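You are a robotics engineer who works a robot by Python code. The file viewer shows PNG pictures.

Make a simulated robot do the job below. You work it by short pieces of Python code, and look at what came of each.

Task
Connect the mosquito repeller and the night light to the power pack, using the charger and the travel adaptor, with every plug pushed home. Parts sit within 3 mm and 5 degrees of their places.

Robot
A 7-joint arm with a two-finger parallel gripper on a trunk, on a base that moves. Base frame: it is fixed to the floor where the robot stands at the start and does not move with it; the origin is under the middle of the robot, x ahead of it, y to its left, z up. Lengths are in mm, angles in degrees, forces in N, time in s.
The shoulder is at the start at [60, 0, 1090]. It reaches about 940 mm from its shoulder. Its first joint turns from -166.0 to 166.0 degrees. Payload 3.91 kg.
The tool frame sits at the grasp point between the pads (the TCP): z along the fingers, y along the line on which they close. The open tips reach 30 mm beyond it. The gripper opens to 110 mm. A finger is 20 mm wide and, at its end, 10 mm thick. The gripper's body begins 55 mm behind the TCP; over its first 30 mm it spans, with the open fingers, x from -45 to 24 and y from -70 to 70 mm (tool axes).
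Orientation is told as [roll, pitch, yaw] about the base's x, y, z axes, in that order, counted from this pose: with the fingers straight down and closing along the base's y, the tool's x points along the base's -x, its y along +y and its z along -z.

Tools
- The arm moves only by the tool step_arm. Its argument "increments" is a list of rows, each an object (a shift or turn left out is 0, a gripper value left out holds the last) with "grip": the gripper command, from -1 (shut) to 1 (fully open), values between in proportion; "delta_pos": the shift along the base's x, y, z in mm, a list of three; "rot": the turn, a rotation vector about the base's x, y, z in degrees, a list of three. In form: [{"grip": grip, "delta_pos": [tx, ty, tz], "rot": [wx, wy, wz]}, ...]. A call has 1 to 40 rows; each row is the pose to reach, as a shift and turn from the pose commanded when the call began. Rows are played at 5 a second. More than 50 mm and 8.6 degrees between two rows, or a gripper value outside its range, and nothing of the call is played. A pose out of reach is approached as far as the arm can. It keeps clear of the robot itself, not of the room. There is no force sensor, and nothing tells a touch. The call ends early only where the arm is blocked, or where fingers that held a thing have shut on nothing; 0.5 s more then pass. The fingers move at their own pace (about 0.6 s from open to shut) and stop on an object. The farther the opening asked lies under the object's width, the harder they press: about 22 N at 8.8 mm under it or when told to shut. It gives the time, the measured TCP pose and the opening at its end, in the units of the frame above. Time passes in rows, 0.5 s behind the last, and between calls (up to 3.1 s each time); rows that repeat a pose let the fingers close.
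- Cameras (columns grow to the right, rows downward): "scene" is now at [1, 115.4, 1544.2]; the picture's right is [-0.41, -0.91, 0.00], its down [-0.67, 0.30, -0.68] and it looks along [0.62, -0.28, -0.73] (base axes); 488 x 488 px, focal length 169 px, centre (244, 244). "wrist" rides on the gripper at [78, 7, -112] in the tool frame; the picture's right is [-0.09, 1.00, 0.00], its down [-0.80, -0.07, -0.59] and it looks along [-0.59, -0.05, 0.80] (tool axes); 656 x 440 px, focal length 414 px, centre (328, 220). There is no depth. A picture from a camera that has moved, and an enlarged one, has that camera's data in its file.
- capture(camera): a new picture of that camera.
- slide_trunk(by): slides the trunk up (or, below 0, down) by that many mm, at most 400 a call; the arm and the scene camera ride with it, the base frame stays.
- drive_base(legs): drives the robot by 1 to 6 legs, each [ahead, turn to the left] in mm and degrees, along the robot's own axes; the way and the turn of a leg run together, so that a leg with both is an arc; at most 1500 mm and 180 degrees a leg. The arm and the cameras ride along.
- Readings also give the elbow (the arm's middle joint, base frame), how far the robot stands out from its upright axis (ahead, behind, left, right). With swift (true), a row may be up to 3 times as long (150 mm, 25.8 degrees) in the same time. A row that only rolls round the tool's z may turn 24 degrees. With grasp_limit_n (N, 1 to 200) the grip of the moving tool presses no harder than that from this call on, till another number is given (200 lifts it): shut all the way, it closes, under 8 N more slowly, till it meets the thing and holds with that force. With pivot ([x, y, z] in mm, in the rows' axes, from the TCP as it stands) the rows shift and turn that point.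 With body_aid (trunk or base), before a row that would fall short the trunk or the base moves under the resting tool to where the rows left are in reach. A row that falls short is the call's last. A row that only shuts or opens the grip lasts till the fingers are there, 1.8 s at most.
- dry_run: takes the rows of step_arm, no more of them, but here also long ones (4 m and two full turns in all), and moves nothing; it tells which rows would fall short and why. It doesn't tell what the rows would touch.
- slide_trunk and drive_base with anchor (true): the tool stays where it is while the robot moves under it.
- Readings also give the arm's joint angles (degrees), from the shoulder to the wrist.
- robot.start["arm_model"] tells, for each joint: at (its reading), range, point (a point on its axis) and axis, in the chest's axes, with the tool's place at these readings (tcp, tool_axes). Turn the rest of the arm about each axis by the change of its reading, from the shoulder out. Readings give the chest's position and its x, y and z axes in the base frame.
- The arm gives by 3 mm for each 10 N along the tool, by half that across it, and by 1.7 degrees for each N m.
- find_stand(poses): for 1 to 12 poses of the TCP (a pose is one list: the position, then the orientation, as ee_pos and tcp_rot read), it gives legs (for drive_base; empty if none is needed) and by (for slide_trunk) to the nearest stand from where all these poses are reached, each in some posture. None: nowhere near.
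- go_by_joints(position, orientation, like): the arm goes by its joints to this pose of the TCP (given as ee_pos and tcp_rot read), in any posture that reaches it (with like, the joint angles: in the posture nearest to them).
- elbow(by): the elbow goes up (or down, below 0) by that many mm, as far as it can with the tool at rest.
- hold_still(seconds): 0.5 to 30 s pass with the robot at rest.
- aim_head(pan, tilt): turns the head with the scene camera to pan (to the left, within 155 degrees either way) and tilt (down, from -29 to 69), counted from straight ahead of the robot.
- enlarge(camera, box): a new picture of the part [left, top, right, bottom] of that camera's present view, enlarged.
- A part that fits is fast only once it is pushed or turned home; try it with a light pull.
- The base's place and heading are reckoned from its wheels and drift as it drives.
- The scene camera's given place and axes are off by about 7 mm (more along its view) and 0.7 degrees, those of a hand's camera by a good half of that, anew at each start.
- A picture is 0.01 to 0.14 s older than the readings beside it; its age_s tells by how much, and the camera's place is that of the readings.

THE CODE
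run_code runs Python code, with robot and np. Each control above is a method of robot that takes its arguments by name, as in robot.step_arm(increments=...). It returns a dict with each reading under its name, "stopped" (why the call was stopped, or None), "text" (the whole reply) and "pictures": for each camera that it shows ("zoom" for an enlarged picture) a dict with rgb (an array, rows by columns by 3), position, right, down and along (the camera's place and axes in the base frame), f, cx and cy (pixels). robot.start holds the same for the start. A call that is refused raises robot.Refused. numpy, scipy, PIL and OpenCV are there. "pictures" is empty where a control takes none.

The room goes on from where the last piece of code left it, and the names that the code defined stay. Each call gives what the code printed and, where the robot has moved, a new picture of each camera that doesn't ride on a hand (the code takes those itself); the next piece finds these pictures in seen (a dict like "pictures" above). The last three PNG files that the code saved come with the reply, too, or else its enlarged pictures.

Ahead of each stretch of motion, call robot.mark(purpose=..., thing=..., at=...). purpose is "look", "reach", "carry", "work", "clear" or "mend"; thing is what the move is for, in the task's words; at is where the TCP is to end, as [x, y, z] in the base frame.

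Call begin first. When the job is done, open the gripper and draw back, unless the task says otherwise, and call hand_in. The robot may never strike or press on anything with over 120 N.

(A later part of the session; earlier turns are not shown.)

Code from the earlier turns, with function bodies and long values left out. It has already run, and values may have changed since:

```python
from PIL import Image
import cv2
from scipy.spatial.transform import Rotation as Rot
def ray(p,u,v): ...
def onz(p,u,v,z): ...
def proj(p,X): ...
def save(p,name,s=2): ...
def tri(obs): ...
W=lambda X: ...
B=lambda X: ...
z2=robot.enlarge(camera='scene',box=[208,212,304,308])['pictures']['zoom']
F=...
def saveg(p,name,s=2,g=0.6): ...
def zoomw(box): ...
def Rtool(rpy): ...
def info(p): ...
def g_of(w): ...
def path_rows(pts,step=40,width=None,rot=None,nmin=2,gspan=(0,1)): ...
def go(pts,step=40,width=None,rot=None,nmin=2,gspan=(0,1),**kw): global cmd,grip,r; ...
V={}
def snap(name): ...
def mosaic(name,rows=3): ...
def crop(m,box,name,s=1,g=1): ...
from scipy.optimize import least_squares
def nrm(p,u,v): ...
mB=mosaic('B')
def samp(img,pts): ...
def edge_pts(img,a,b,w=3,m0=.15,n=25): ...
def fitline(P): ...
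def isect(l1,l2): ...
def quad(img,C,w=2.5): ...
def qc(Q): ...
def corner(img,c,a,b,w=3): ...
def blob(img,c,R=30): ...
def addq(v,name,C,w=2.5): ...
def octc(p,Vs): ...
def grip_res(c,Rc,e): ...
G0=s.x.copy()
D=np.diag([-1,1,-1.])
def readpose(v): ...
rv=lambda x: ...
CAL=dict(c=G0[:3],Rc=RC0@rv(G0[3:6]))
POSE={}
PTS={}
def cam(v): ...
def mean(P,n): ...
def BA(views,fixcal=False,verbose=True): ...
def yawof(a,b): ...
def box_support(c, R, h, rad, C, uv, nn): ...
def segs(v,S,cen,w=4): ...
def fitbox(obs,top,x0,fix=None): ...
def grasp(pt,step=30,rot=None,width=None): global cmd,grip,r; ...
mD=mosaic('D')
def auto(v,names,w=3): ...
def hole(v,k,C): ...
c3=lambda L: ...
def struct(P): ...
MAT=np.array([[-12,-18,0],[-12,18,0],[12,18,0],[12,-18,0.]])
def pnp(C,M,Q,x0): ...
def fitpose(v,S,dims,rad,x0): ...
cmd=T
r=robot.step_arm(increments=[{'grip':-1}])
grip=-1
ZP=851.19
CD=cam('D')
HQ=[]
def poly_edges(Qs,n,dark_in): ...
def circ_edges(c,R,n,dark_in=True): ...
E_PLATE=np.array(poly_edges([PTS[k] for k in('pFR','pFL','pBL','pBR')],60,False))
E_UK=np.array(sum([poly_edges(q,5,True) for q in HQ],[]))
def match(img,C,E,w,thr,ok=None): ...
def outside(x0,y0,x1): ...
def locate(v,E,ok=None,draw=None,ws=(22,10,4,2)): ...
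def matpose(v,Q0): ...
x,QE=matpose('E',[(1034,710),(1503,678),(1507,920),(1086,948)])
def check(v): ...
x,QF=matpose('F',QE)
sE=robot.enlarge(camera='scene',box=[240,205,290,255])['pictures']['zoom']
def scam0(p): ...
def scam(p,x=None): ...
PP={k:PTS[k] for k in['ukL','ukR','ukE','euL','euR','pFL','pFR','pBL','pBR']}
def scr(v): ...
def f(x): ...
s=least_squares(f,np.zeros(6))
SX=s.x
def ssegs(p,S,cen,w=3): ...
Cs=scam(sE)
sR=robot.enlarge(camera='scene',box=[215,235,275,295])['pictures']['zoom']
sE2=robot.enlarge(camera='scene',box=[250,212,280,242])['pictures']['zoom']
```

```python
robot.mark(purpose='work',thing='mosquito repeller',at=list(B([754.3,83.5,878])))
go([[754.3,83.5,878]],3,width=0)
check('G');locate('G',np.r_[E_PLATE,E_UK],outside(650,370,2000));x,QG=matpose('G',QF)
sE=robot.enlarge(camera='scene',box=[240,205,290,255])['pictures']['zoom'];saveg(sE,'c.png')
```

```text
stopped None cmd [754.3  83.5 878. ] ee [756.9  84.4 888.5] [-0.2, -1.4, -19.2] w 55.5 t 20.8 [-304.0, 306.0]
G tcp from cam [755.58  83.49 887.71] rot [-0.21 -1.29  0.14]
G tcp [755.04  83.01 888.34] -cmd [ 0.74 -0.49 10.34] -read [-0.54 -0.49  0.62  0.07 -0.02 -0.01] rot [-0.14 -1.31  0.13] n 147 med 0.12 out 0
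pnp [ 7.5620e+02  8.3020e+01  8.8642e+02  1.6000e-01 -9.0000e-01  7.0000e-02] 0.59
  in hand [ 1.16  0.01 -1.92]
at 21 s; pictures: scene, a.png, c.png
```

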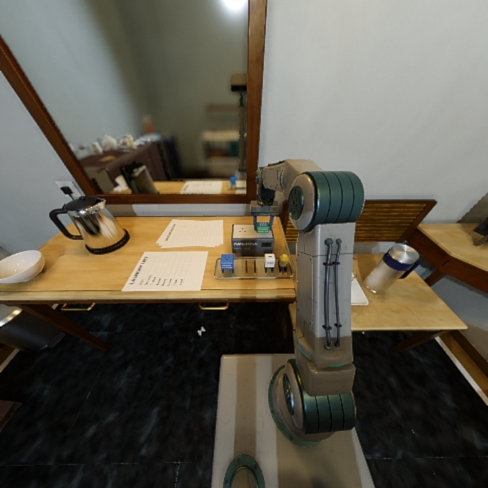

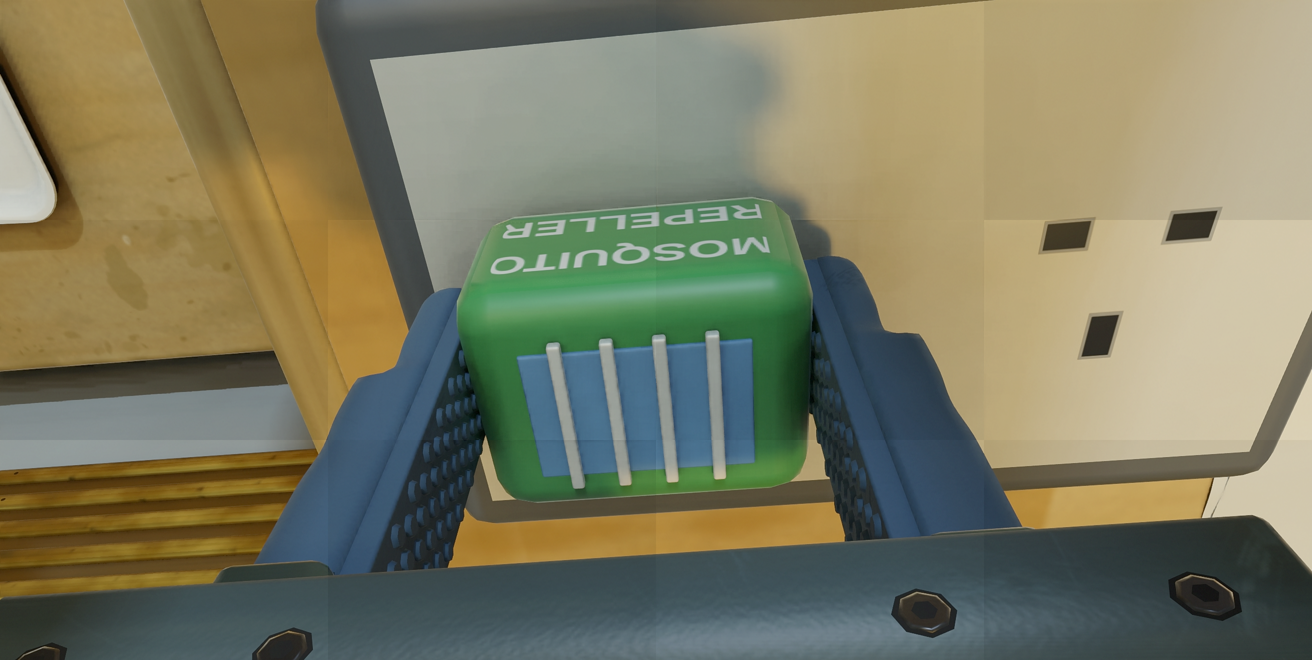

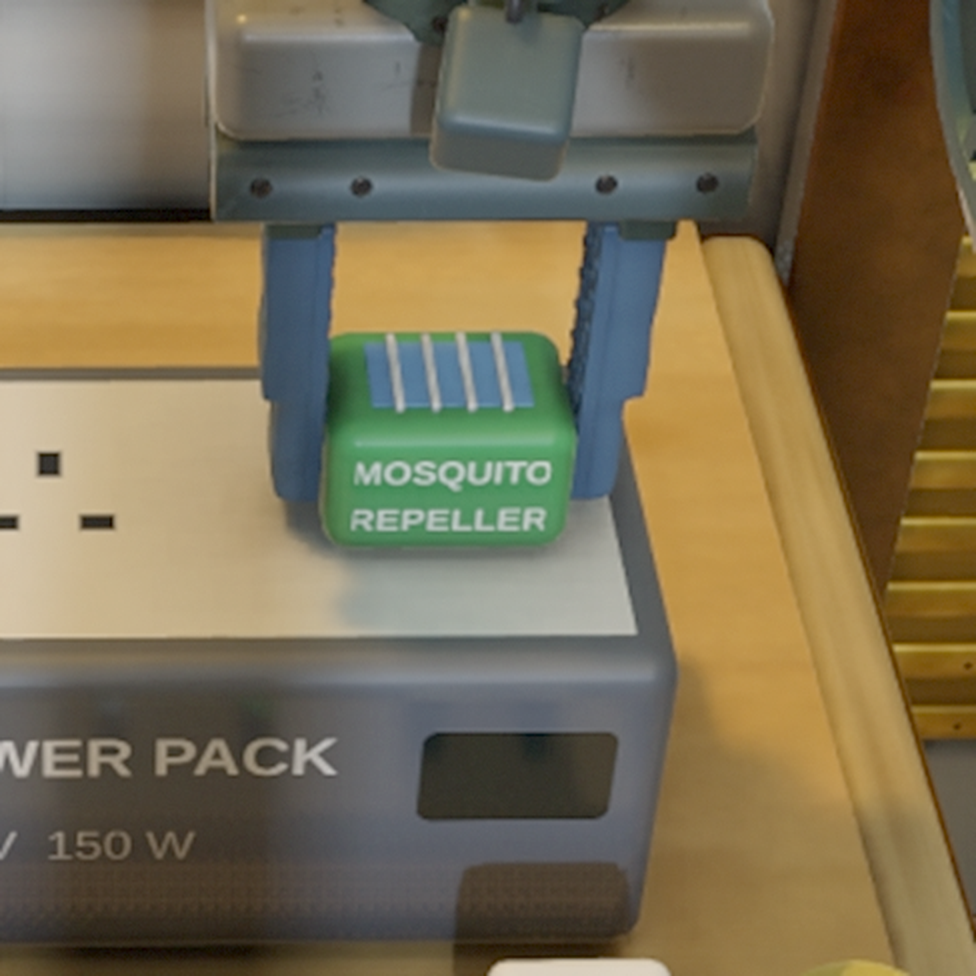

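```python
robot.mark(purpose='work',thing='mosquito repeller',at=list(B([754.9,83.3,890.8])))
go([[754.9,83.3,890.8]],6,width=0)
check('H');locate('H',np.r_[E_PLATE,E_UK],outside(650,370,2000));x,QH=matpose('H',QG)
sE=robot.enlarge(camera='scene',box=[240,205,290,255])['pictures']['zoom'];saveg(sE,'c.png')
```

```text
stopped None cmd [754.9  83.3 890.8] ee [757.3  84.5 888.6] [-0.2, -0.5, -19.2] w 55.3 t 21.7 [-304.0, 306.0]
H tcp from cam [756.01  82.28 887.44] rot [-0.18 -0.52  0.12]
H tcp [755.39  83.04 888.37] -cmd [ 0.49 -0.26 -2.43] -read [-0.61  0.75  0.93  0.06 -0.04  0.03] rot [-0.12 -0.56  0.16] n 147 med 0.12 out 0
pnp [ 7.5649e+02  8.3040e+01  8.8656e+02  1.2000e-01 -4.7000e-01  1.0000e-01] 0.6
  in hand [ 1.1   0.01 -1.8 ]
at 22 s; pictures: scene, a.png, c.png
```

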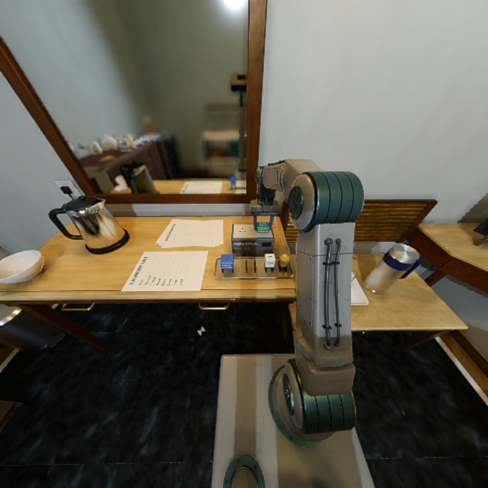

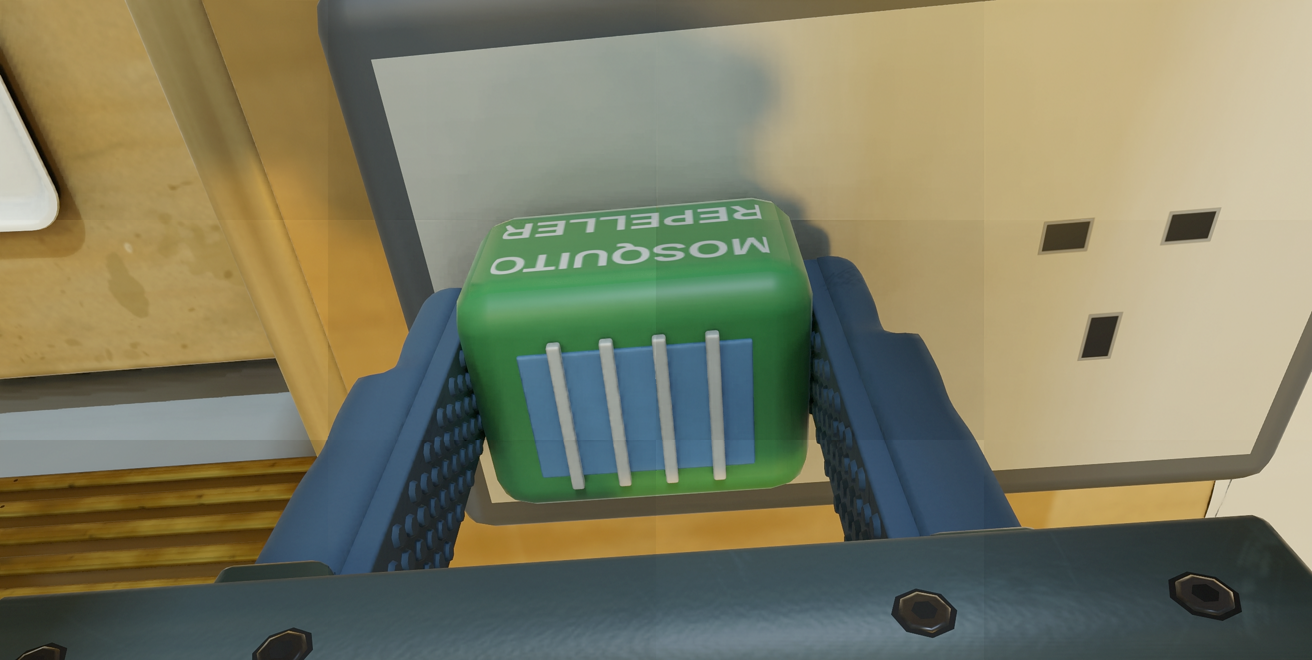

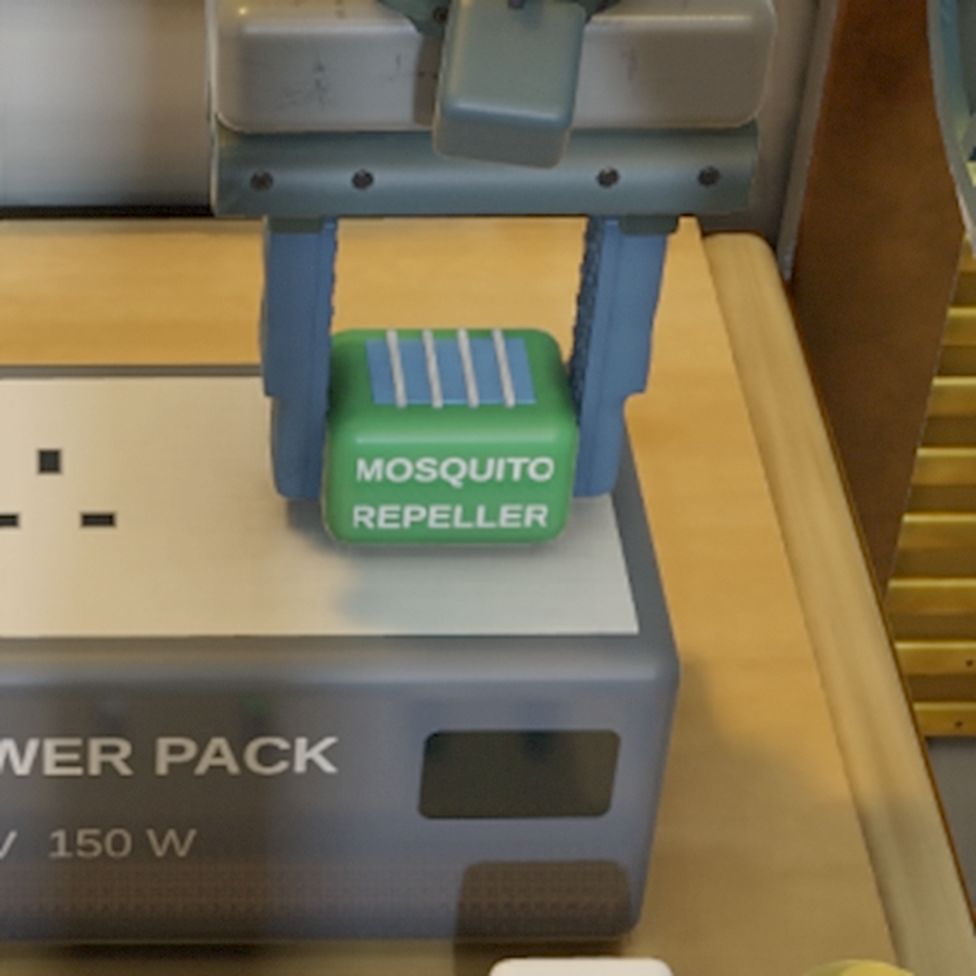

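```python
def release(w):
    global r,grip
    r=robot.step_arm(increments=[{'grip':g_of(w)}]);grip=g_of(w);print(r['stopped'],r['width'])
def shut():
    global r,grip
    r=robot.step_arm(increments=[{'grip':-1}]);grip=-1.;print(r['stopped'],r['width'])
robot.mark(purpose='clear',thing='mosquito repeller',at=list(B(cmd)))
release(76)
robot.mark(purpose='reach',thing='travel adaptor',at=list(B([607,235.3,829])))
go([[754.9,83.3,925],[745,93,950],[615,227,935],[607,235.3,890],[607,235.3,829]],46,width=76,rot=[.08,.2,0])
mI=check('I')
sE=robot.enlarge(camera='scene',box=[205,205,290,290])['pictures']['zoom'];saveg(sE,'c.png',2,.8)
```

```text
None 76.7
stopped None cmd [607.  235.3 829. ] ee [608.7 231.5 828.6] [-0.2, -0.3, -19.3] w 76.7 t 25.0 [-304.0, 306.0]
I tcp from cam [607.68 232.19 829.34] rot [-0.16 -0.16  0.14]
at 25 s; pictures: scene, a.png, c.png
```

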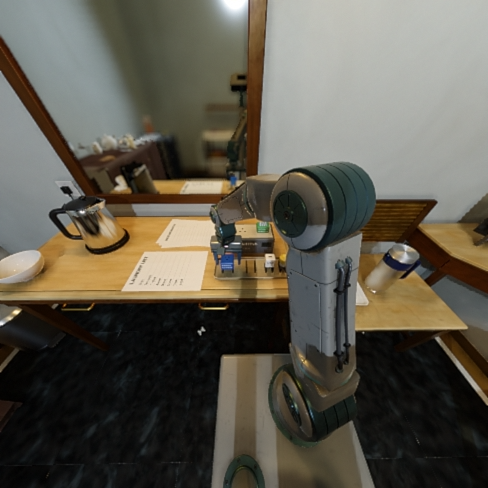

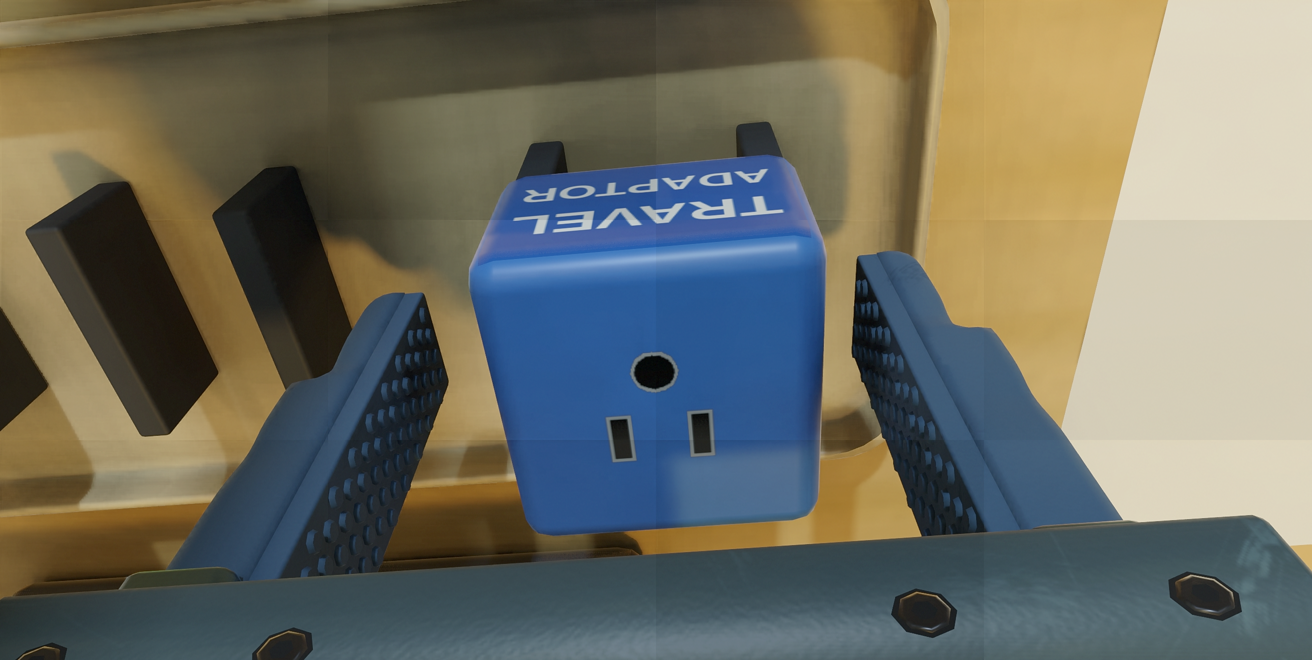

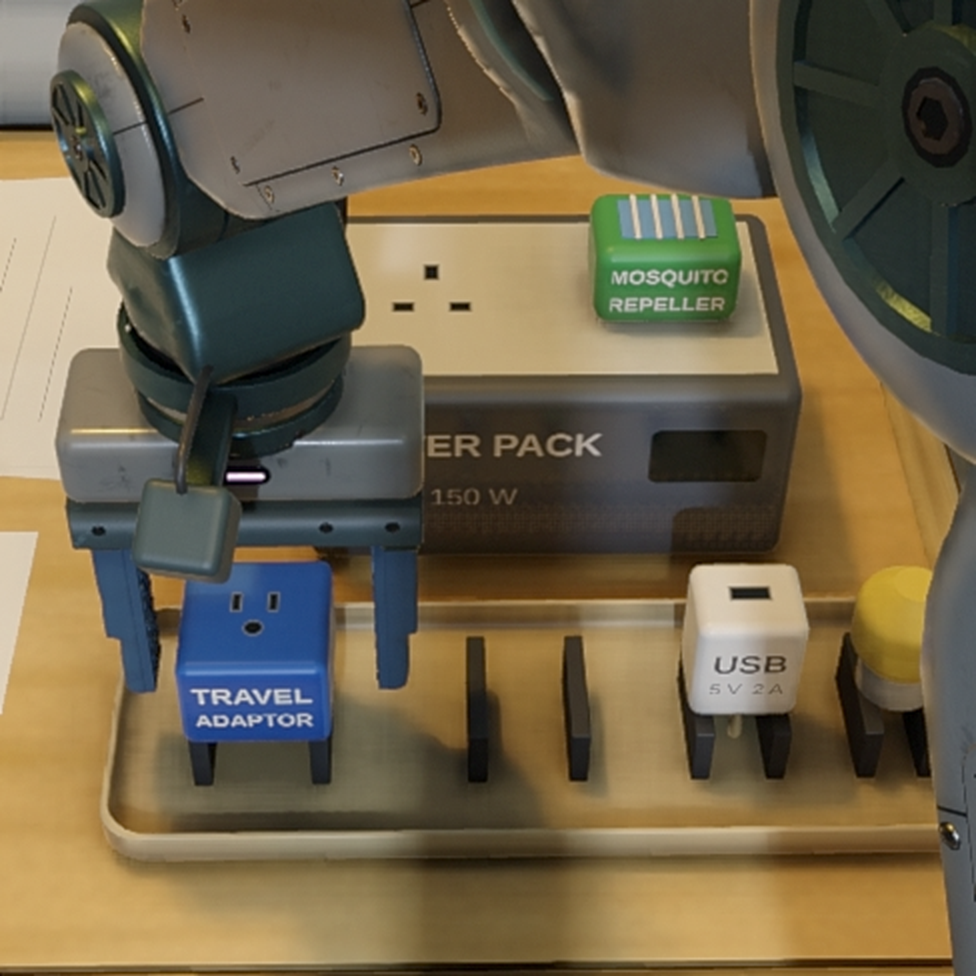

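```python
def box_sil(c,R,h,rad,C):
    # silhouette straight segments of a rounded box (image endpoints)
    out=[];o=(C['position']-c)@R
    for ax in range(3):
        j,k=[(1,2),(0,2),(0,1)][ax]
        for sj in(-1,1):
            for sk in(-1,1):
                e=np.array([sj*(h[j]-rad),sk*(h[k]-rad)]);d=np.array([o[j],o[k]])-e;L=np.linalg.norm(d);a0=np.arctan2(d[1],d[0])
                for sg in(-1,1):
                    a=a0+sg*np.arccos(rad/L);nn=np.array([np.cos(a),np.sin(a)])
                    if nn[0]*sj>0 and nn[1]*sk>0:
                        P=np.zeros((2,3));P[:,j],P[:,k]=e+rad*nn;P[:,ax]=[-(h[ax]-rad),h[ax]-rad];out.append(((ax,sj,sk),proj(C,P@R.T+c)))
    return out
def fitobj(v,obj,x0,skip=(),draw='b.png',ws=(16,7,3,2),sil=True,rotprior=3.):
    # x = centre of the top face + rotvec
    C=cam(v);img=V[v]['m']['rgb'];x=np.array(x0,float);h=np.array(obj['dims'])/2
    for it,w in enumerate(ws):
        R=rv(x[3:]);c=x[:3]-R[:,2]*h[2]
        S=[s for k,s in box_sil(c,R,h,obj['rad'],C) if k not in skip];SU=segs(v,S,proj(C,c),w)
        X,U,N=match(img,C,np.c_[obj['E'][:,:3]@R.T+x[:3],obj['E'][:,3:6]@R.T,obj['E'][:,6:]@R.T],w,14);X=(X-x[:3])@R
        def f(x):
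            R=rv(x[3:]);return np.r_[box_support(x[:3]-R[:,2]*h[2],R,h,obj['rad'],C,*SU)*11*(1.5 if sil else 0),((proj(C,X@R.T+x[:3])-U)*N).sum(1),(x[3:]-np.array(x0[3:]))/rotprior]
        s=least_squares(f,x,loss='cauchy',f_scale=max(1,w/3));x=s.x
    t,Rt=POSE.get(v) or readpose(v);R=rv(x[3:]);ns=len(SU[0])
    print(v,'obj top',x[:3].round(2),'rot',x[3:].round(2),'in hand',((x[:3]-t)@Rt@D).round(2),Rot.from_matrix((Rt@D).T@R).as_rotvec(degrees=True).round(2),'sil',(s.fun[:ns]/16.5).round(2),'med',np.median(abs(s.fun[ns:-3])).round(2),len(X))
    if draw:
        a=(((img/255.)**.7)*255).astype(np.uint8)
        for q in np.r_[U,SU[0]]:cv2.circle(a,(int(q[0]),int(q[1])),2,(255,0,0),-1)
        u=proj(C,x[:3]-R[:,2]*h[2]).astype(int);Image.fromarray(a[max(0,u[1]-480):u[1]+480,max(0,u[0]-500):u[0]+500]).save(draw)
    return x
def rect(c,a,b): return [np.array([c[0]+i*a/2,c[1]+j*b/2,0]) for i,j in((-1,-1),(-1,1),(1,1),(1,-1))]
CB=cam('B');zA=830.26
for C_ in ([(2135,479),(2164,477),(2150,545),(2121,547)],[(2262,468),(2291,466),(2273,535),(2245,537)]):
    q=np.array([onz(CB,*u,zA) for u in quad(mB['rgb'],C_,1.5)]);print(q.mean(0).round(2),np.linalg.norm(q[0]-q[1]).round(2),np.linalg.norm(q[2]-q[1]).round(2))
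print(onz(CB,*blob(mB['rgb'],(2232,395),45),zA))
X,U,N=match(mB['rgb'],CB,np.array(circ_edges([598.9,235.2,zA],3,16)),4,14);q=np.array([onz(CB,*u,zA) for u in U]);print(q.mean(0),np.linalg.norm(q-q.mean(0),axis=1).mean())
```

```text
[610.86 228.89 830.26] 2.76 7.69
[610.82 241.61 830.26] 2.73 7.69
[598.8678928  235.21018744 830.26      ]
[598.89865331 235.19893256 830.26      ] 2.997468178671317
at 25 s; pictures: none, as the robot has not moved
```

```python
AD=dict(dims=[54,52,40],rad=5.15,E=np.array(poly_edges(rect((3.97,-6.35),7.7,2.75),6,True)+poly_edges(rect((3.97,6.35),7.7,2.75),6,True)+circ_edges([-7.95,0,0],3,20)))
t,_=readpose('I');x0=np.r_[onz(cam('I'),1309,744,830.2)+[7.95,0,0],0,0,.2];print(x0)
xI=fitobj('I',AD,x0)
```

```text
[6.07716232e+02 2.35167647e+02 8.30200000e+02 0.00000000e+00
 0.00000000e+00 2.00000000e-01]
I obj top [606.92 235.25 831.63] rot [0.04 0.49 0.18] in hand [-0.74  3.06  2.3 ] [0.2  0.65 0.04] sil [ 0.15  0.15  0.08  0.08 -0.01 -0.01  0.13  0.13 -0.01 -0.01 -0.01 -0.01] med 0.41 68
at 25 s; pictures: b.png
```

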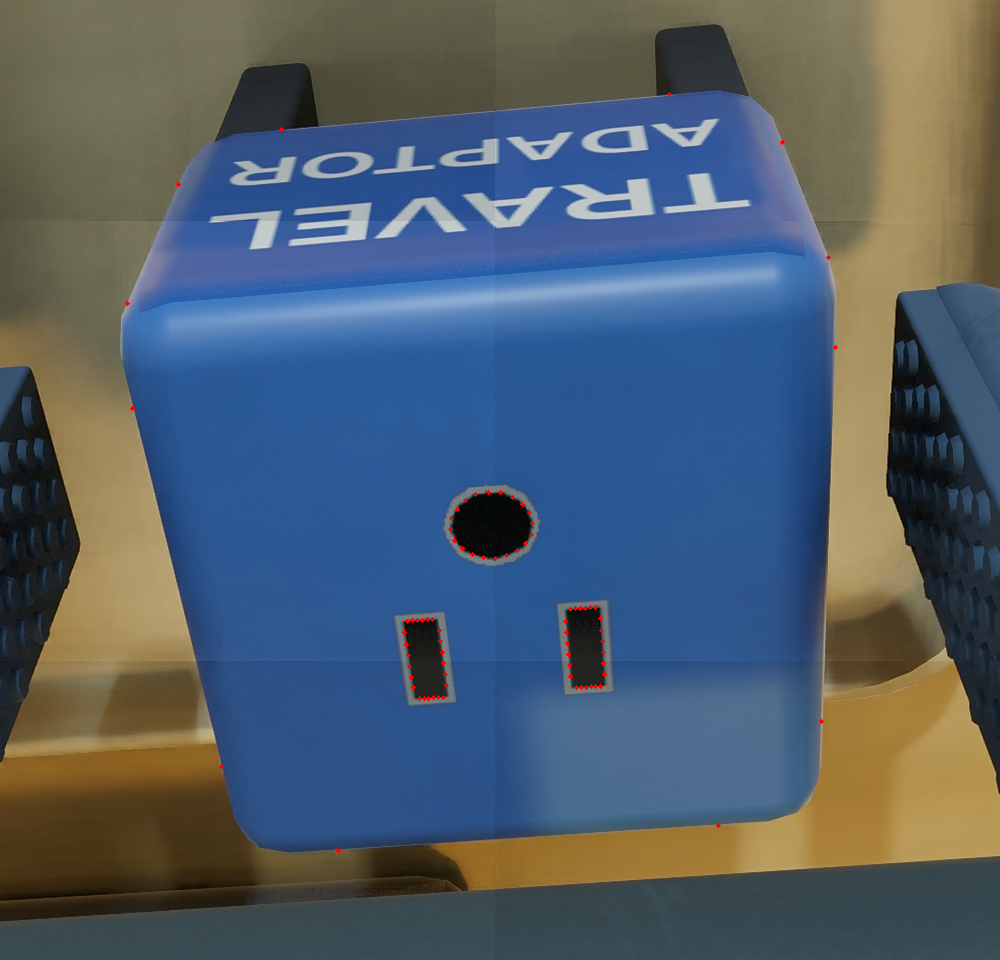

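```python
def shift_shut(d):
    global r,grip,cmd
    dd=list(map(float,B(d)))
    r=robot.step_arm(increments=[{'delta_pos':dd,'grip':grip},{'delta_pos':dd,'grip':-1}]);grip=-1.;cmd=cmd+d;print(r['stopped'],r['width'])
robot.mark(purpose='reach',thing='travel adaptor',at=list(B([606.5,238.2,829])))
shift_shut(np.array([-.5,2.9,0]))
assert 49<r['width']<53
robot.mark(purpose='carry',thing='travel adaptor',at=list(B([755.5,173.3,920])))
go([[606.5,238.2,880],[622,231,936],[745,178,930],[755.5,173.3,920]],32,width=0)
check('J');locate('J',E_PLATE,outside(650,300,2000),draw='a.png')
t,R=POSE['J'];xJ=fitobj('J',AD,np.r_[t+[-.3,0,2.3],0,.5,.2])
sE=robot.enlarge(camera='scene',box=[222,200,282,260])['pictures']['zoom'];saveg(sE,'c.png',2,.8)
```

```text
None 51.7
stopped None cmd [755.5 173.3 920. ] ee [754.8 170.3 919.8] [-0.2, -0.1, -19.1] w 51.7 t 28.8 [-304.0, 306.0]
J tcp from cam [756.01 171.99 919.12] rot [-0.16 -0.07  0.23]
J tcp [755.32 172.   920.09] -cmd [-0.18 -1.3   0.09] -read [-0.68 -0.01  0.97  0.    0.06 -0.05] rot [-0.15 -0.02  0.19] n 99 med 0.06 out 0
J obj top [754.39 172.   922.47] rot [-0.1   0.43  0.15] in hand [-0.94 -0.    2.39] [ 0.05  0.45 -0.03] sil [ 0.12  0.12  0.02  0.02  0.02  0.02  0.17  0.17 -0.03 -0.03 -0.05 -0.05] med 0.31 68
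at 29 s; pictures: scene, a.png, b.png, c.png
```

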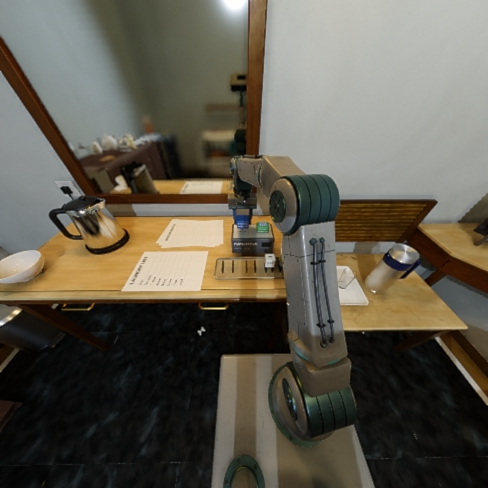

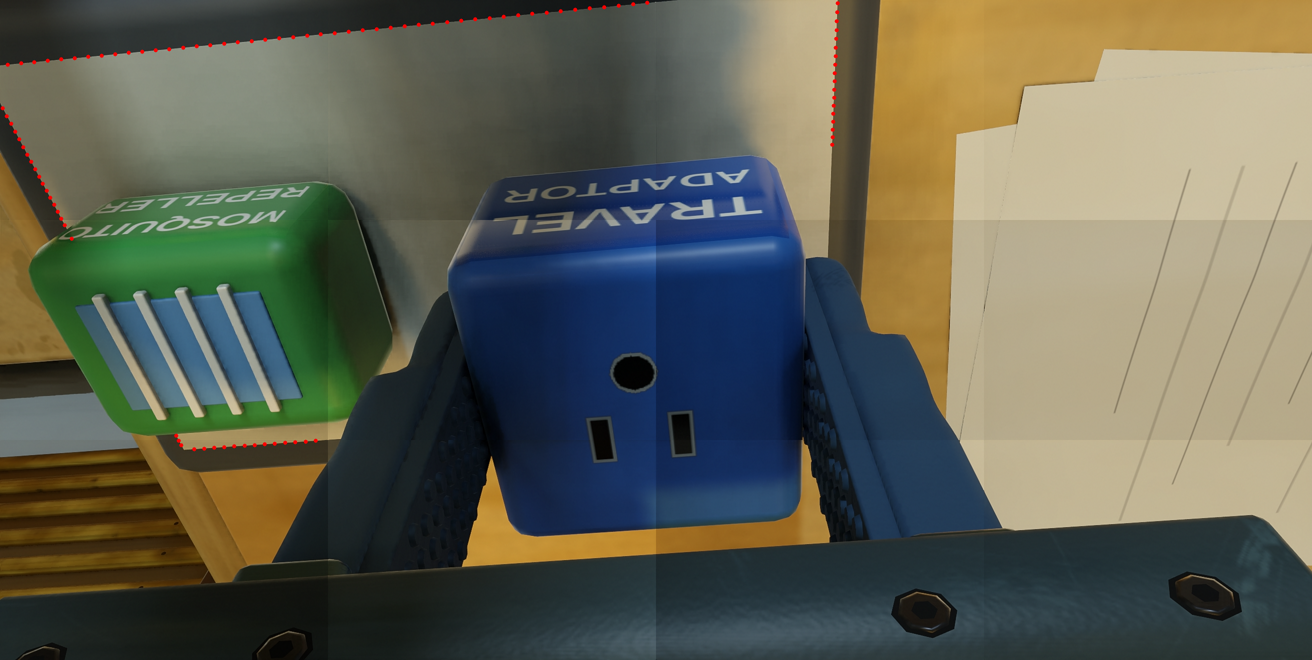

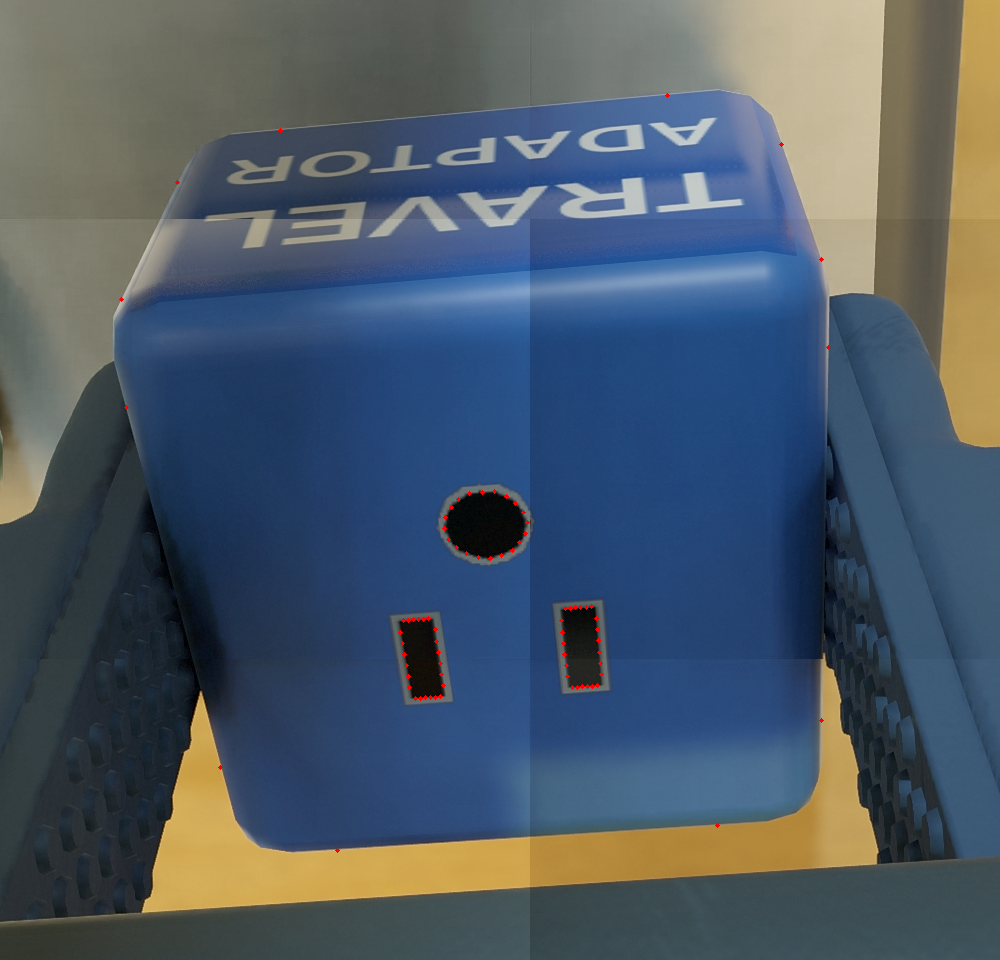

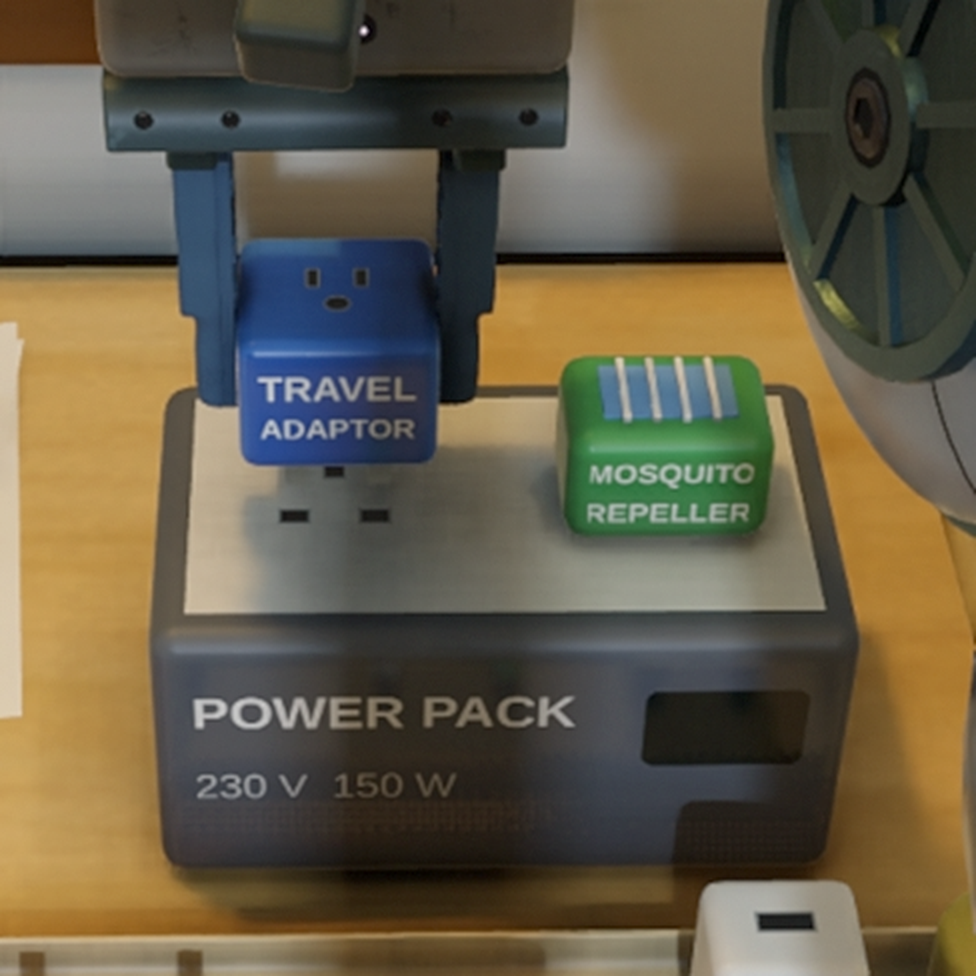

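```python
def savg(box,n=4):
    L=[robot.enlarge(camera='scene',box=box)['pictures']['zoom'] for _ in range(n)];p=dict(L[0]);p['rgb']=np.mean([q['rgb'] for q in L],0).astype(np.uint8);return p
sJ=savg([232,216,254,238]);a=sJ['rgb'].astype(float);a=np.clip((a-50)*2.6,0,255).astype(np.uint8);Image.fromarray(a).resize((976,976),Image.BICUBIC).save('a.png')
def slocate(p,E,ws=(5,3,2)):
    x=np.zeros(3)
    def mk(x): C=scam(p);C['position']=C['position']+x;return C
    for w in ws:
        X,U,N=match(p['rgb'],mk(x),E,w,10,lambda u:(u<483).all(1))
        s=least_squares(lambda x:np.r_[((proj(mk(x),X)-U)*N).sum(1),x/2],x,loss='cauchy',f_scale=.5);x=s.x
    print('scene cam shift',x.round(2),np.median(abs(s.fun)).round(2));return mk(x)
def sobj(p,C,obj,x,v):
    # slide object along the wrist ray and sideways until scene picture agrees
    d=x[:3]-cam(v)['position'];d/=np.linalg.norm(d);y=np.zeros(2);R=rv(x[3:])
    for w in(4,2,2):
        c=x[:3]+d*y[0]+[0,y[1],0]
        X,U,N=match(p['rgb'],C,np.c_[obj['E'][:,:3]@R.T+c,obj['E'][:,3:]],w,5);X=X-c
        s=least_squares(lambda y:((proj(C,X+x[:3]+d*y[0]+[0,y[1],0])-U)*N).sum(1),y);y=s.x
    print('along ray, side',y.round(2),'top',(x[:3]+d*y[0]).round(2))
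Cs=slocate(sE,np.r_[E_PLATE,E_UK[:40]]);sobj(sE,Cs,AD,xJ,'J')
UK=(PTS['ukL']+PTS['ukR']+PTS['ukE'])/3;print(UK)
Cj=scam(sJ);Cj['position']=Cs['position']
for k in('ukL','ukR'):print(proj(Cj,PTS[k])*2,proj(Cj,PTS[k]-UK+xJ[:3]-[2,0,40+17.7])*2)
```

```text
scene cam shift [ 1.62  0.08 -0.55] 0.14
along ray, side [0.05 0.37] top [754.41 171.99 922.43]
[755.97592877 173.05170455 851.18713956]
[395.39656339 641.14379482] [401.84884997 579.47901906]
[554.17506689 640.42458398] [563.14246822 578.77235513]
at 29 s; pictures: a.png
```

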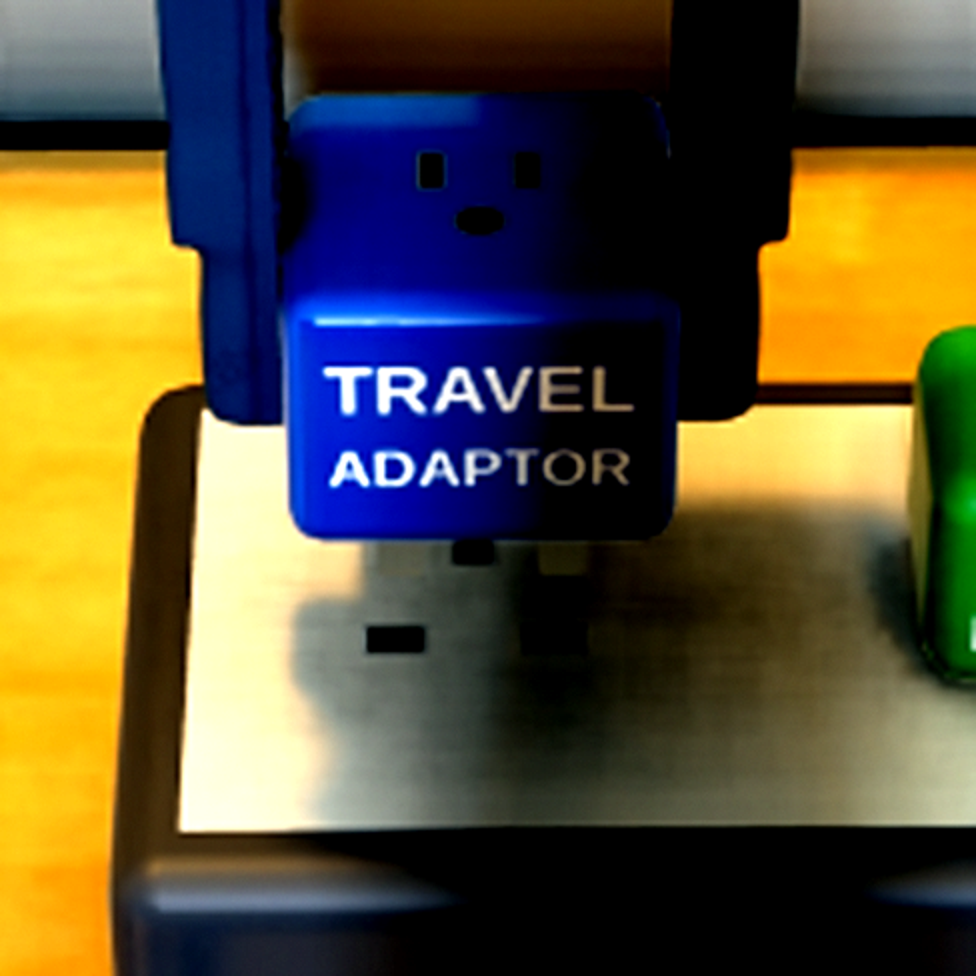

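```python
T=cmd+[1.6,1.15,-6.5]
robot.mark(purpose='carry',thing='travel adaptor',at=list(B(T)))
go([T],6,width=0)
check('K');locate('K',E_PLATE,outside(650,300,2000),draw='a.png')
t,R=POSE['K'];xK=fitobj('K',AD,np.r_[t+[-.9,0,2.4],0,.5,.2],draw=None)
```

```text
stopped None cmd [757.1  174.45 913.5 ] ee [757.1 175.2 914.6] [-0.2, 0.0, -19.1] w 51.7 t 29.6 [-304.0, 306.0]
K tcp from cam [755.97 174.33 913.57] rot [-0.09 -0.05  0.14]
K tcp [755.67 174.56 914.67] -cmd [-1.43  0.11  1.17] -read [-0.3   0.22  1.1  -0.01  0.03  0.04] rot [-0.11 -0.02  0.18] n 93 med 0.07 out 0
K obj top [754.82 174.55 916.93] rot [0.13 0.57 0.21] in hand [-0.85 -0.02  2.26] [0.24 0.59 0.03] sil [ 0.09  0.09  0.11  0.11  0.03  0.03  0.16  0.16 -0.11 -0.11 -0.04 -0.04] med 0.21 68
at 30 s; pictures: scene, a.png
```

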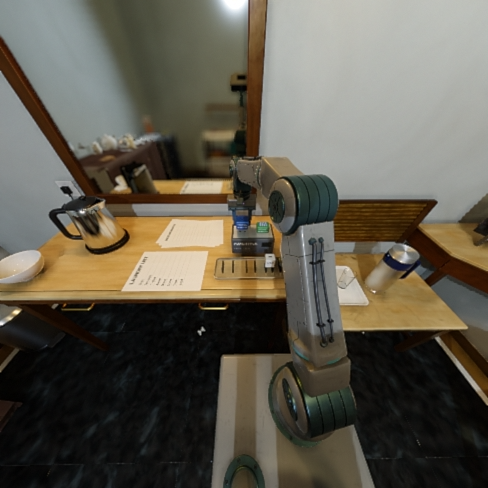

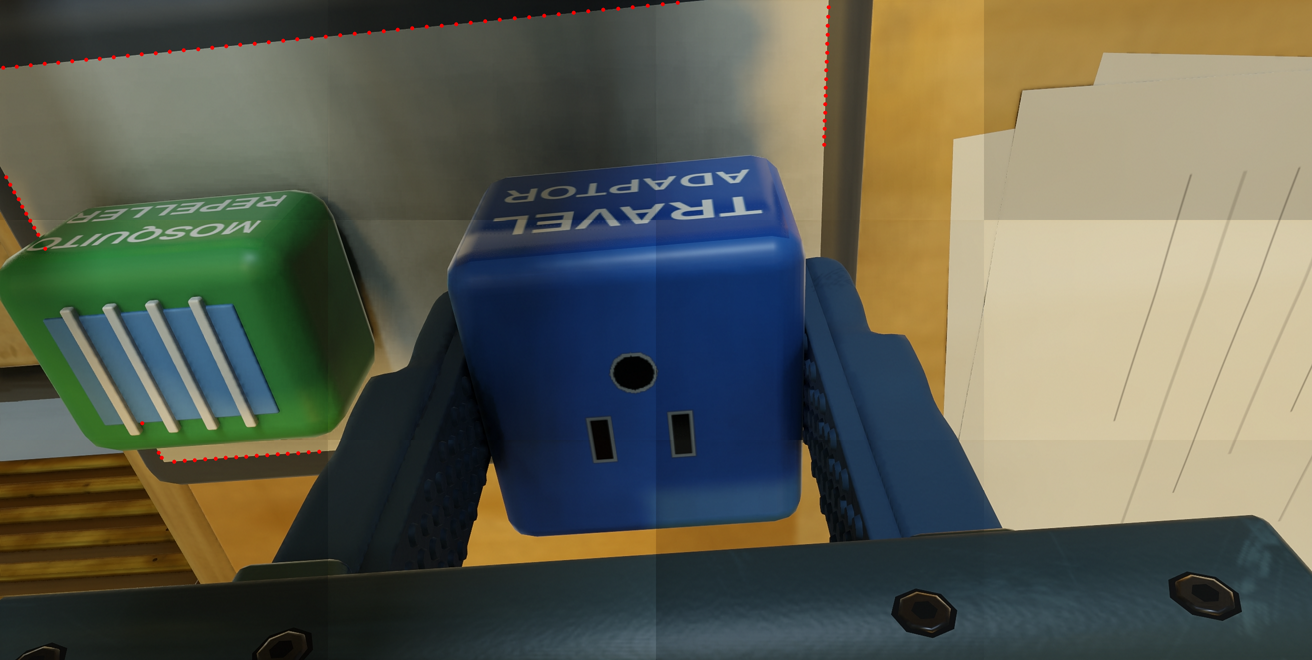

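```python
def rowsgo(ds):
    global r,cmd
    r=robot.step_arm(increments=[{'delta_pos':list(map(float,B(d))),'grip':grip} for d in ds]);cmd=cmd+ds[-1]
    print('stopped',r['stopped'],'cmd',cmd.round(2),'ee',W(r['ee_pos']).round(1),r['tcp_rot'],'w',r['width'],'t',r['time_s'],r['joint angles'])
robot.mark(purpose='work',thing='travel adaptor',at=list(B(cmd+[.7,-1.45,-7])))
rowsgo(np.array([[.7,-1.45,-.7],[.7,-1.45,-1.8],[.7,-1.45,-4],[.7,-1.45,-7]]))
check('L');locate('L',E_PLATE,outside(650,300,2000),draw='a.png')
t,R=POSE['L'];xL=fitobj('L',AD,np.r_[t+[-.9,0,2.4],0,.5,.2],draw=None)
```

```text
stopped None cmd [757.8 173.  906.5] ee [757.8 172.8 906.7] [-0.2, 0.0, -19.1] w 51.7 t 30.8 [-10.6, 30.6, 7.2, 74.9, -4.0, 74.7, 17.6]
L tcp from cam [758.78 173.02 906.69] rot [-0.24 -0.05  0.14]
L tcp [755.88 173.62 904.09] -cmd [-1.92  0.62 -2.41] -read [-2.89  0.6  -2.61 -0.   -2.03  0.02] rot [-0.24 -2.08  0.16] n 92 med 0.08 out 6
L obj top [754.83 173.63 906.48] rot [-0.07 -1.58  0.19] in hand [-0.97  0.    2.43] [0.17 0.5  0.03] sil [ 0.11  0.11  0.01  0.01  0.03  0.03  0.13  0.13 -0.03 -0.03 -0.03 -0.03] med 0.35 68
at 31 s; pictures: scene, a.png
```

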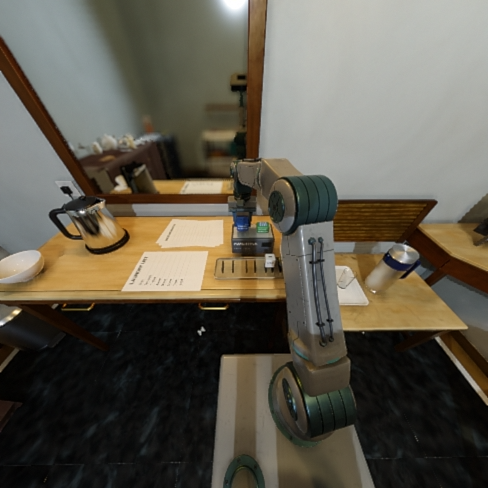

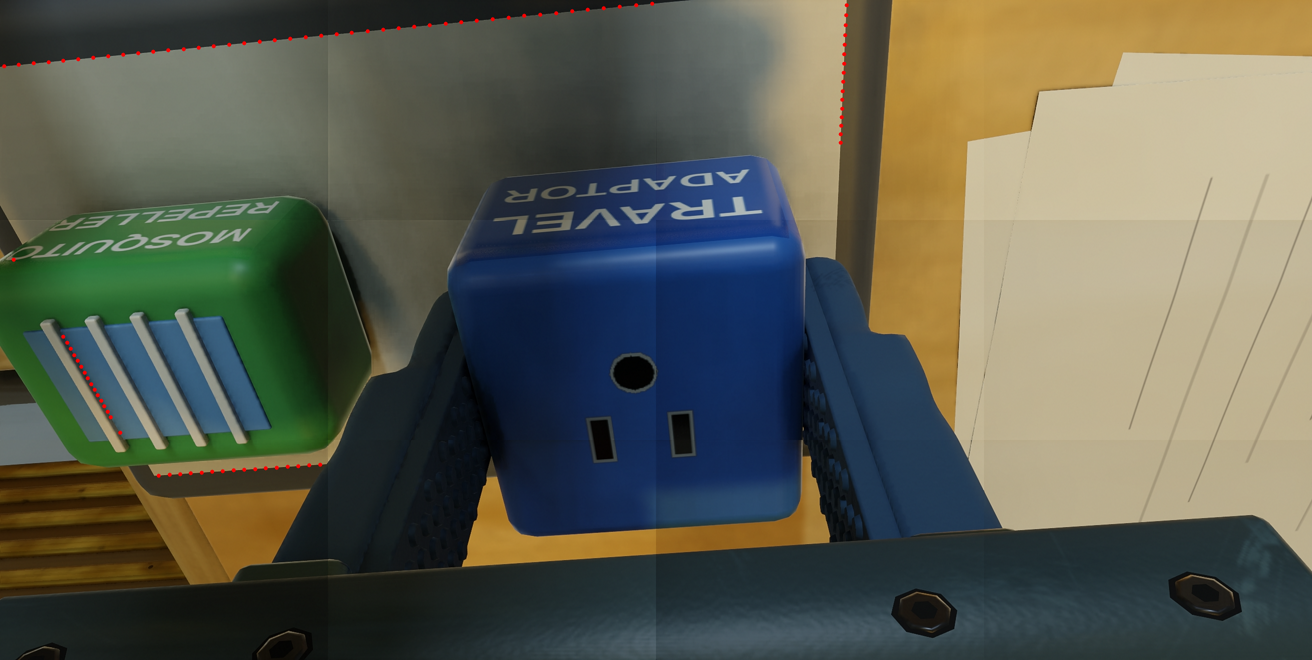

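```python
CJ=cam('J');imJ=V['J']['m']['rgb'];E_PAP=[]
for a,b,cen in [((2208,99),(2620,108),(2400,300)),((2208,99),(2190,160),(2400,300)),((2049,172),(2188,162),(2200,300)),((1914,269),(2032,249),(2000,400)),((1914,269),(1896,780),(2100,500))]:
    P=edge_pts(imJ,a,b,4,.1,12);l=fitline(P);P=P-np.outer(P@l[:2]+l[2],l[:2]);X=np.array([onz(CJ,*q,760) for q in P]);d=X[-1]-X[0];d/=np.linalg.norm(d);o=onz(CJ,*cen,760)-X[0];o-=d*(o@d);o/=np.linalg.norm(o)
    E_PAP+=[np.r_[x,d,o] for x in X]
E_PAP=np.array(E_PAP)
def visible(v,E,boxes):
    t,R=readpose(v);o=t+R@CAL['c'];k=np.ones(len(E),bool)
    for lo,hi in boxes:
        d=E[:,:3]-o;a=(np.array(lo)-o)/d;b=(np.array(hi)-o)/d;k&=~((np.minimum(a,b).max(1)<np.maximum(a,b).min(1))&(np.minimum(a,b).max(1)<1))
    return E[k]
BOXES=[([731,52,851],[781,114,890])]
def loc2(v,ok=outside(650,300,1880)): return locate(v,visible(v,np.r_[E_PLATE,E_PAP],BOXES),ok,draw='a.png')
for v in 'JKL':
    t,R=loc2(v)
xL=fitobj('L',AD,np.r_[t+[-.9,0,2.4],0,.5,.2],draw=None)
```

```text
J tcp [755.32 172.   920.09] -cmd [-0.18 -1.3   0.09] -read [-0.69  0.    0.97  0.    0.05 -0.04] rot [-0.16 -0.02  0.19] n 137 med 0.06 out 0
K tcp [755.7  174.65 914.56] -cmd [-1.4   0.2   1.06] -read [-0.27  0.31  0.99 -0.08  0.04  0.03] rot [-0.17 -0.    0.17] n 129 med 0.07 out 0
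L tcp [757.07 172.81 906.84] -cmd [-0.73 -0.19  0.34] -read [-1.71 -0.21  0.14  0.05  0.02  0.03] rot [-0.19 -0.03  0.17] n 120 med 0.07 out 0
L obj top [756.16 172.8  909.18] rot [0.15 0.42 0.24] in hand [-0.91 -0.02  2.34] [0.34 0.44 0.07] sil [ 0.09  0.09  0.03  0.03 -0.   -0.    0.15  0.15 -0.08 -0.08  0.    0.  ] med 0.27 68
at 31 s; pictures: a.png
```

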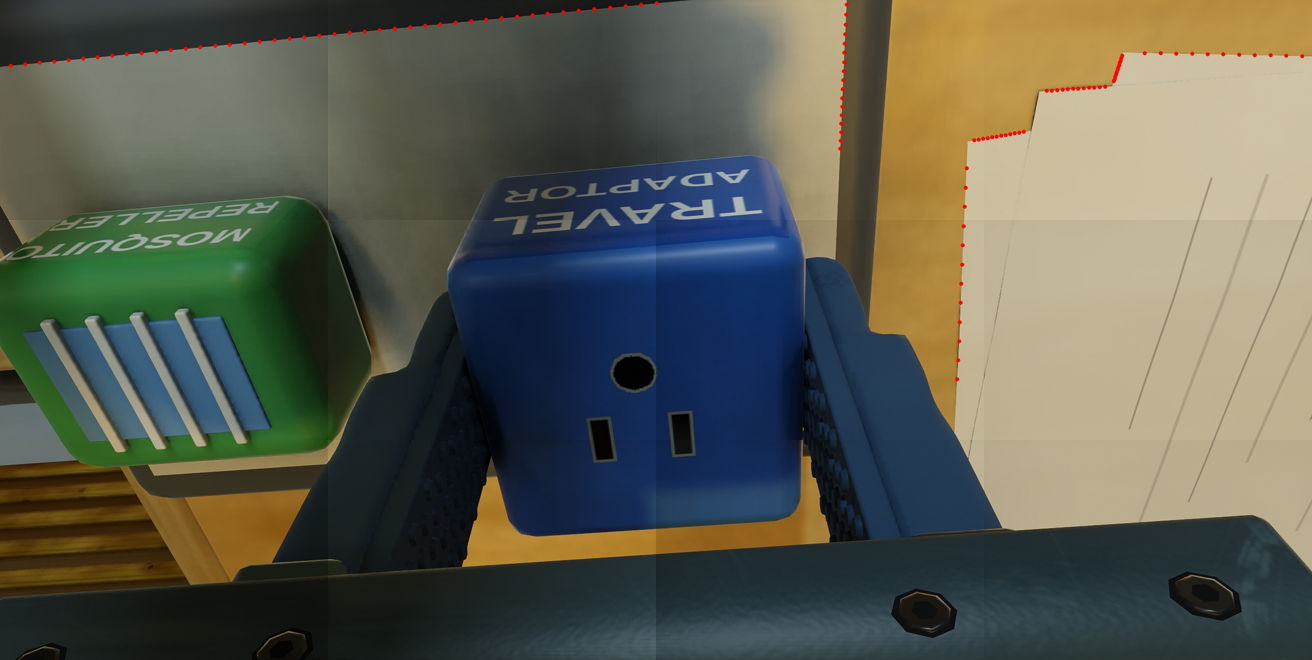

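```python
T=cmd+[-.6,.35,-28]
robot.mark(purpose='work',thing='travel adaptor',at=list(B(T+[0,0,10])))
go([T],5.5,width=0)
check('M');t,R=loc2('M');xM=fitobj('M',AD,np.r_[t+[-.9,0,2.6],0,0,.2])
sE=robot.enlarge(camera='scene',box=[222,200,282,260])['pictures']['zoom'];saveg(sE,'c.png',2,.8)
```

```text
stopped None cmd [757.2  173.35 878.5 ] ee [757.3 172.4 889.2] [-0.2, -0.3, -19.3] w 51.7 t 32.4 [-304.0, 306.0]
M tcp from cam [758.41 172.72 888.12] rot [-0.21 -0.3   0.1 ]
M tcp [757.02 172.89 888.71] -cmd [-0.18 -0.46 10.21] -read [-1.38  0.17  0.58  0.03  0.   -0.08] rot [-0.19 -0.29  0.02] n 121 med 0.09 out 0
M obj top [756.02 172.9  891.18] rot [0.04 0.38 0.03] in hand [-0.99 -0.    2.48] [0.23 0.67 0.02] sil [ 0.12  0.12  0.03  0.03 -0.02 -0.02  0.15  0.15 -0.01 -0.01  0.01  0.01] med 0.35 68
at 32 s; pictures: scene, a.png, b.png, c.png
```

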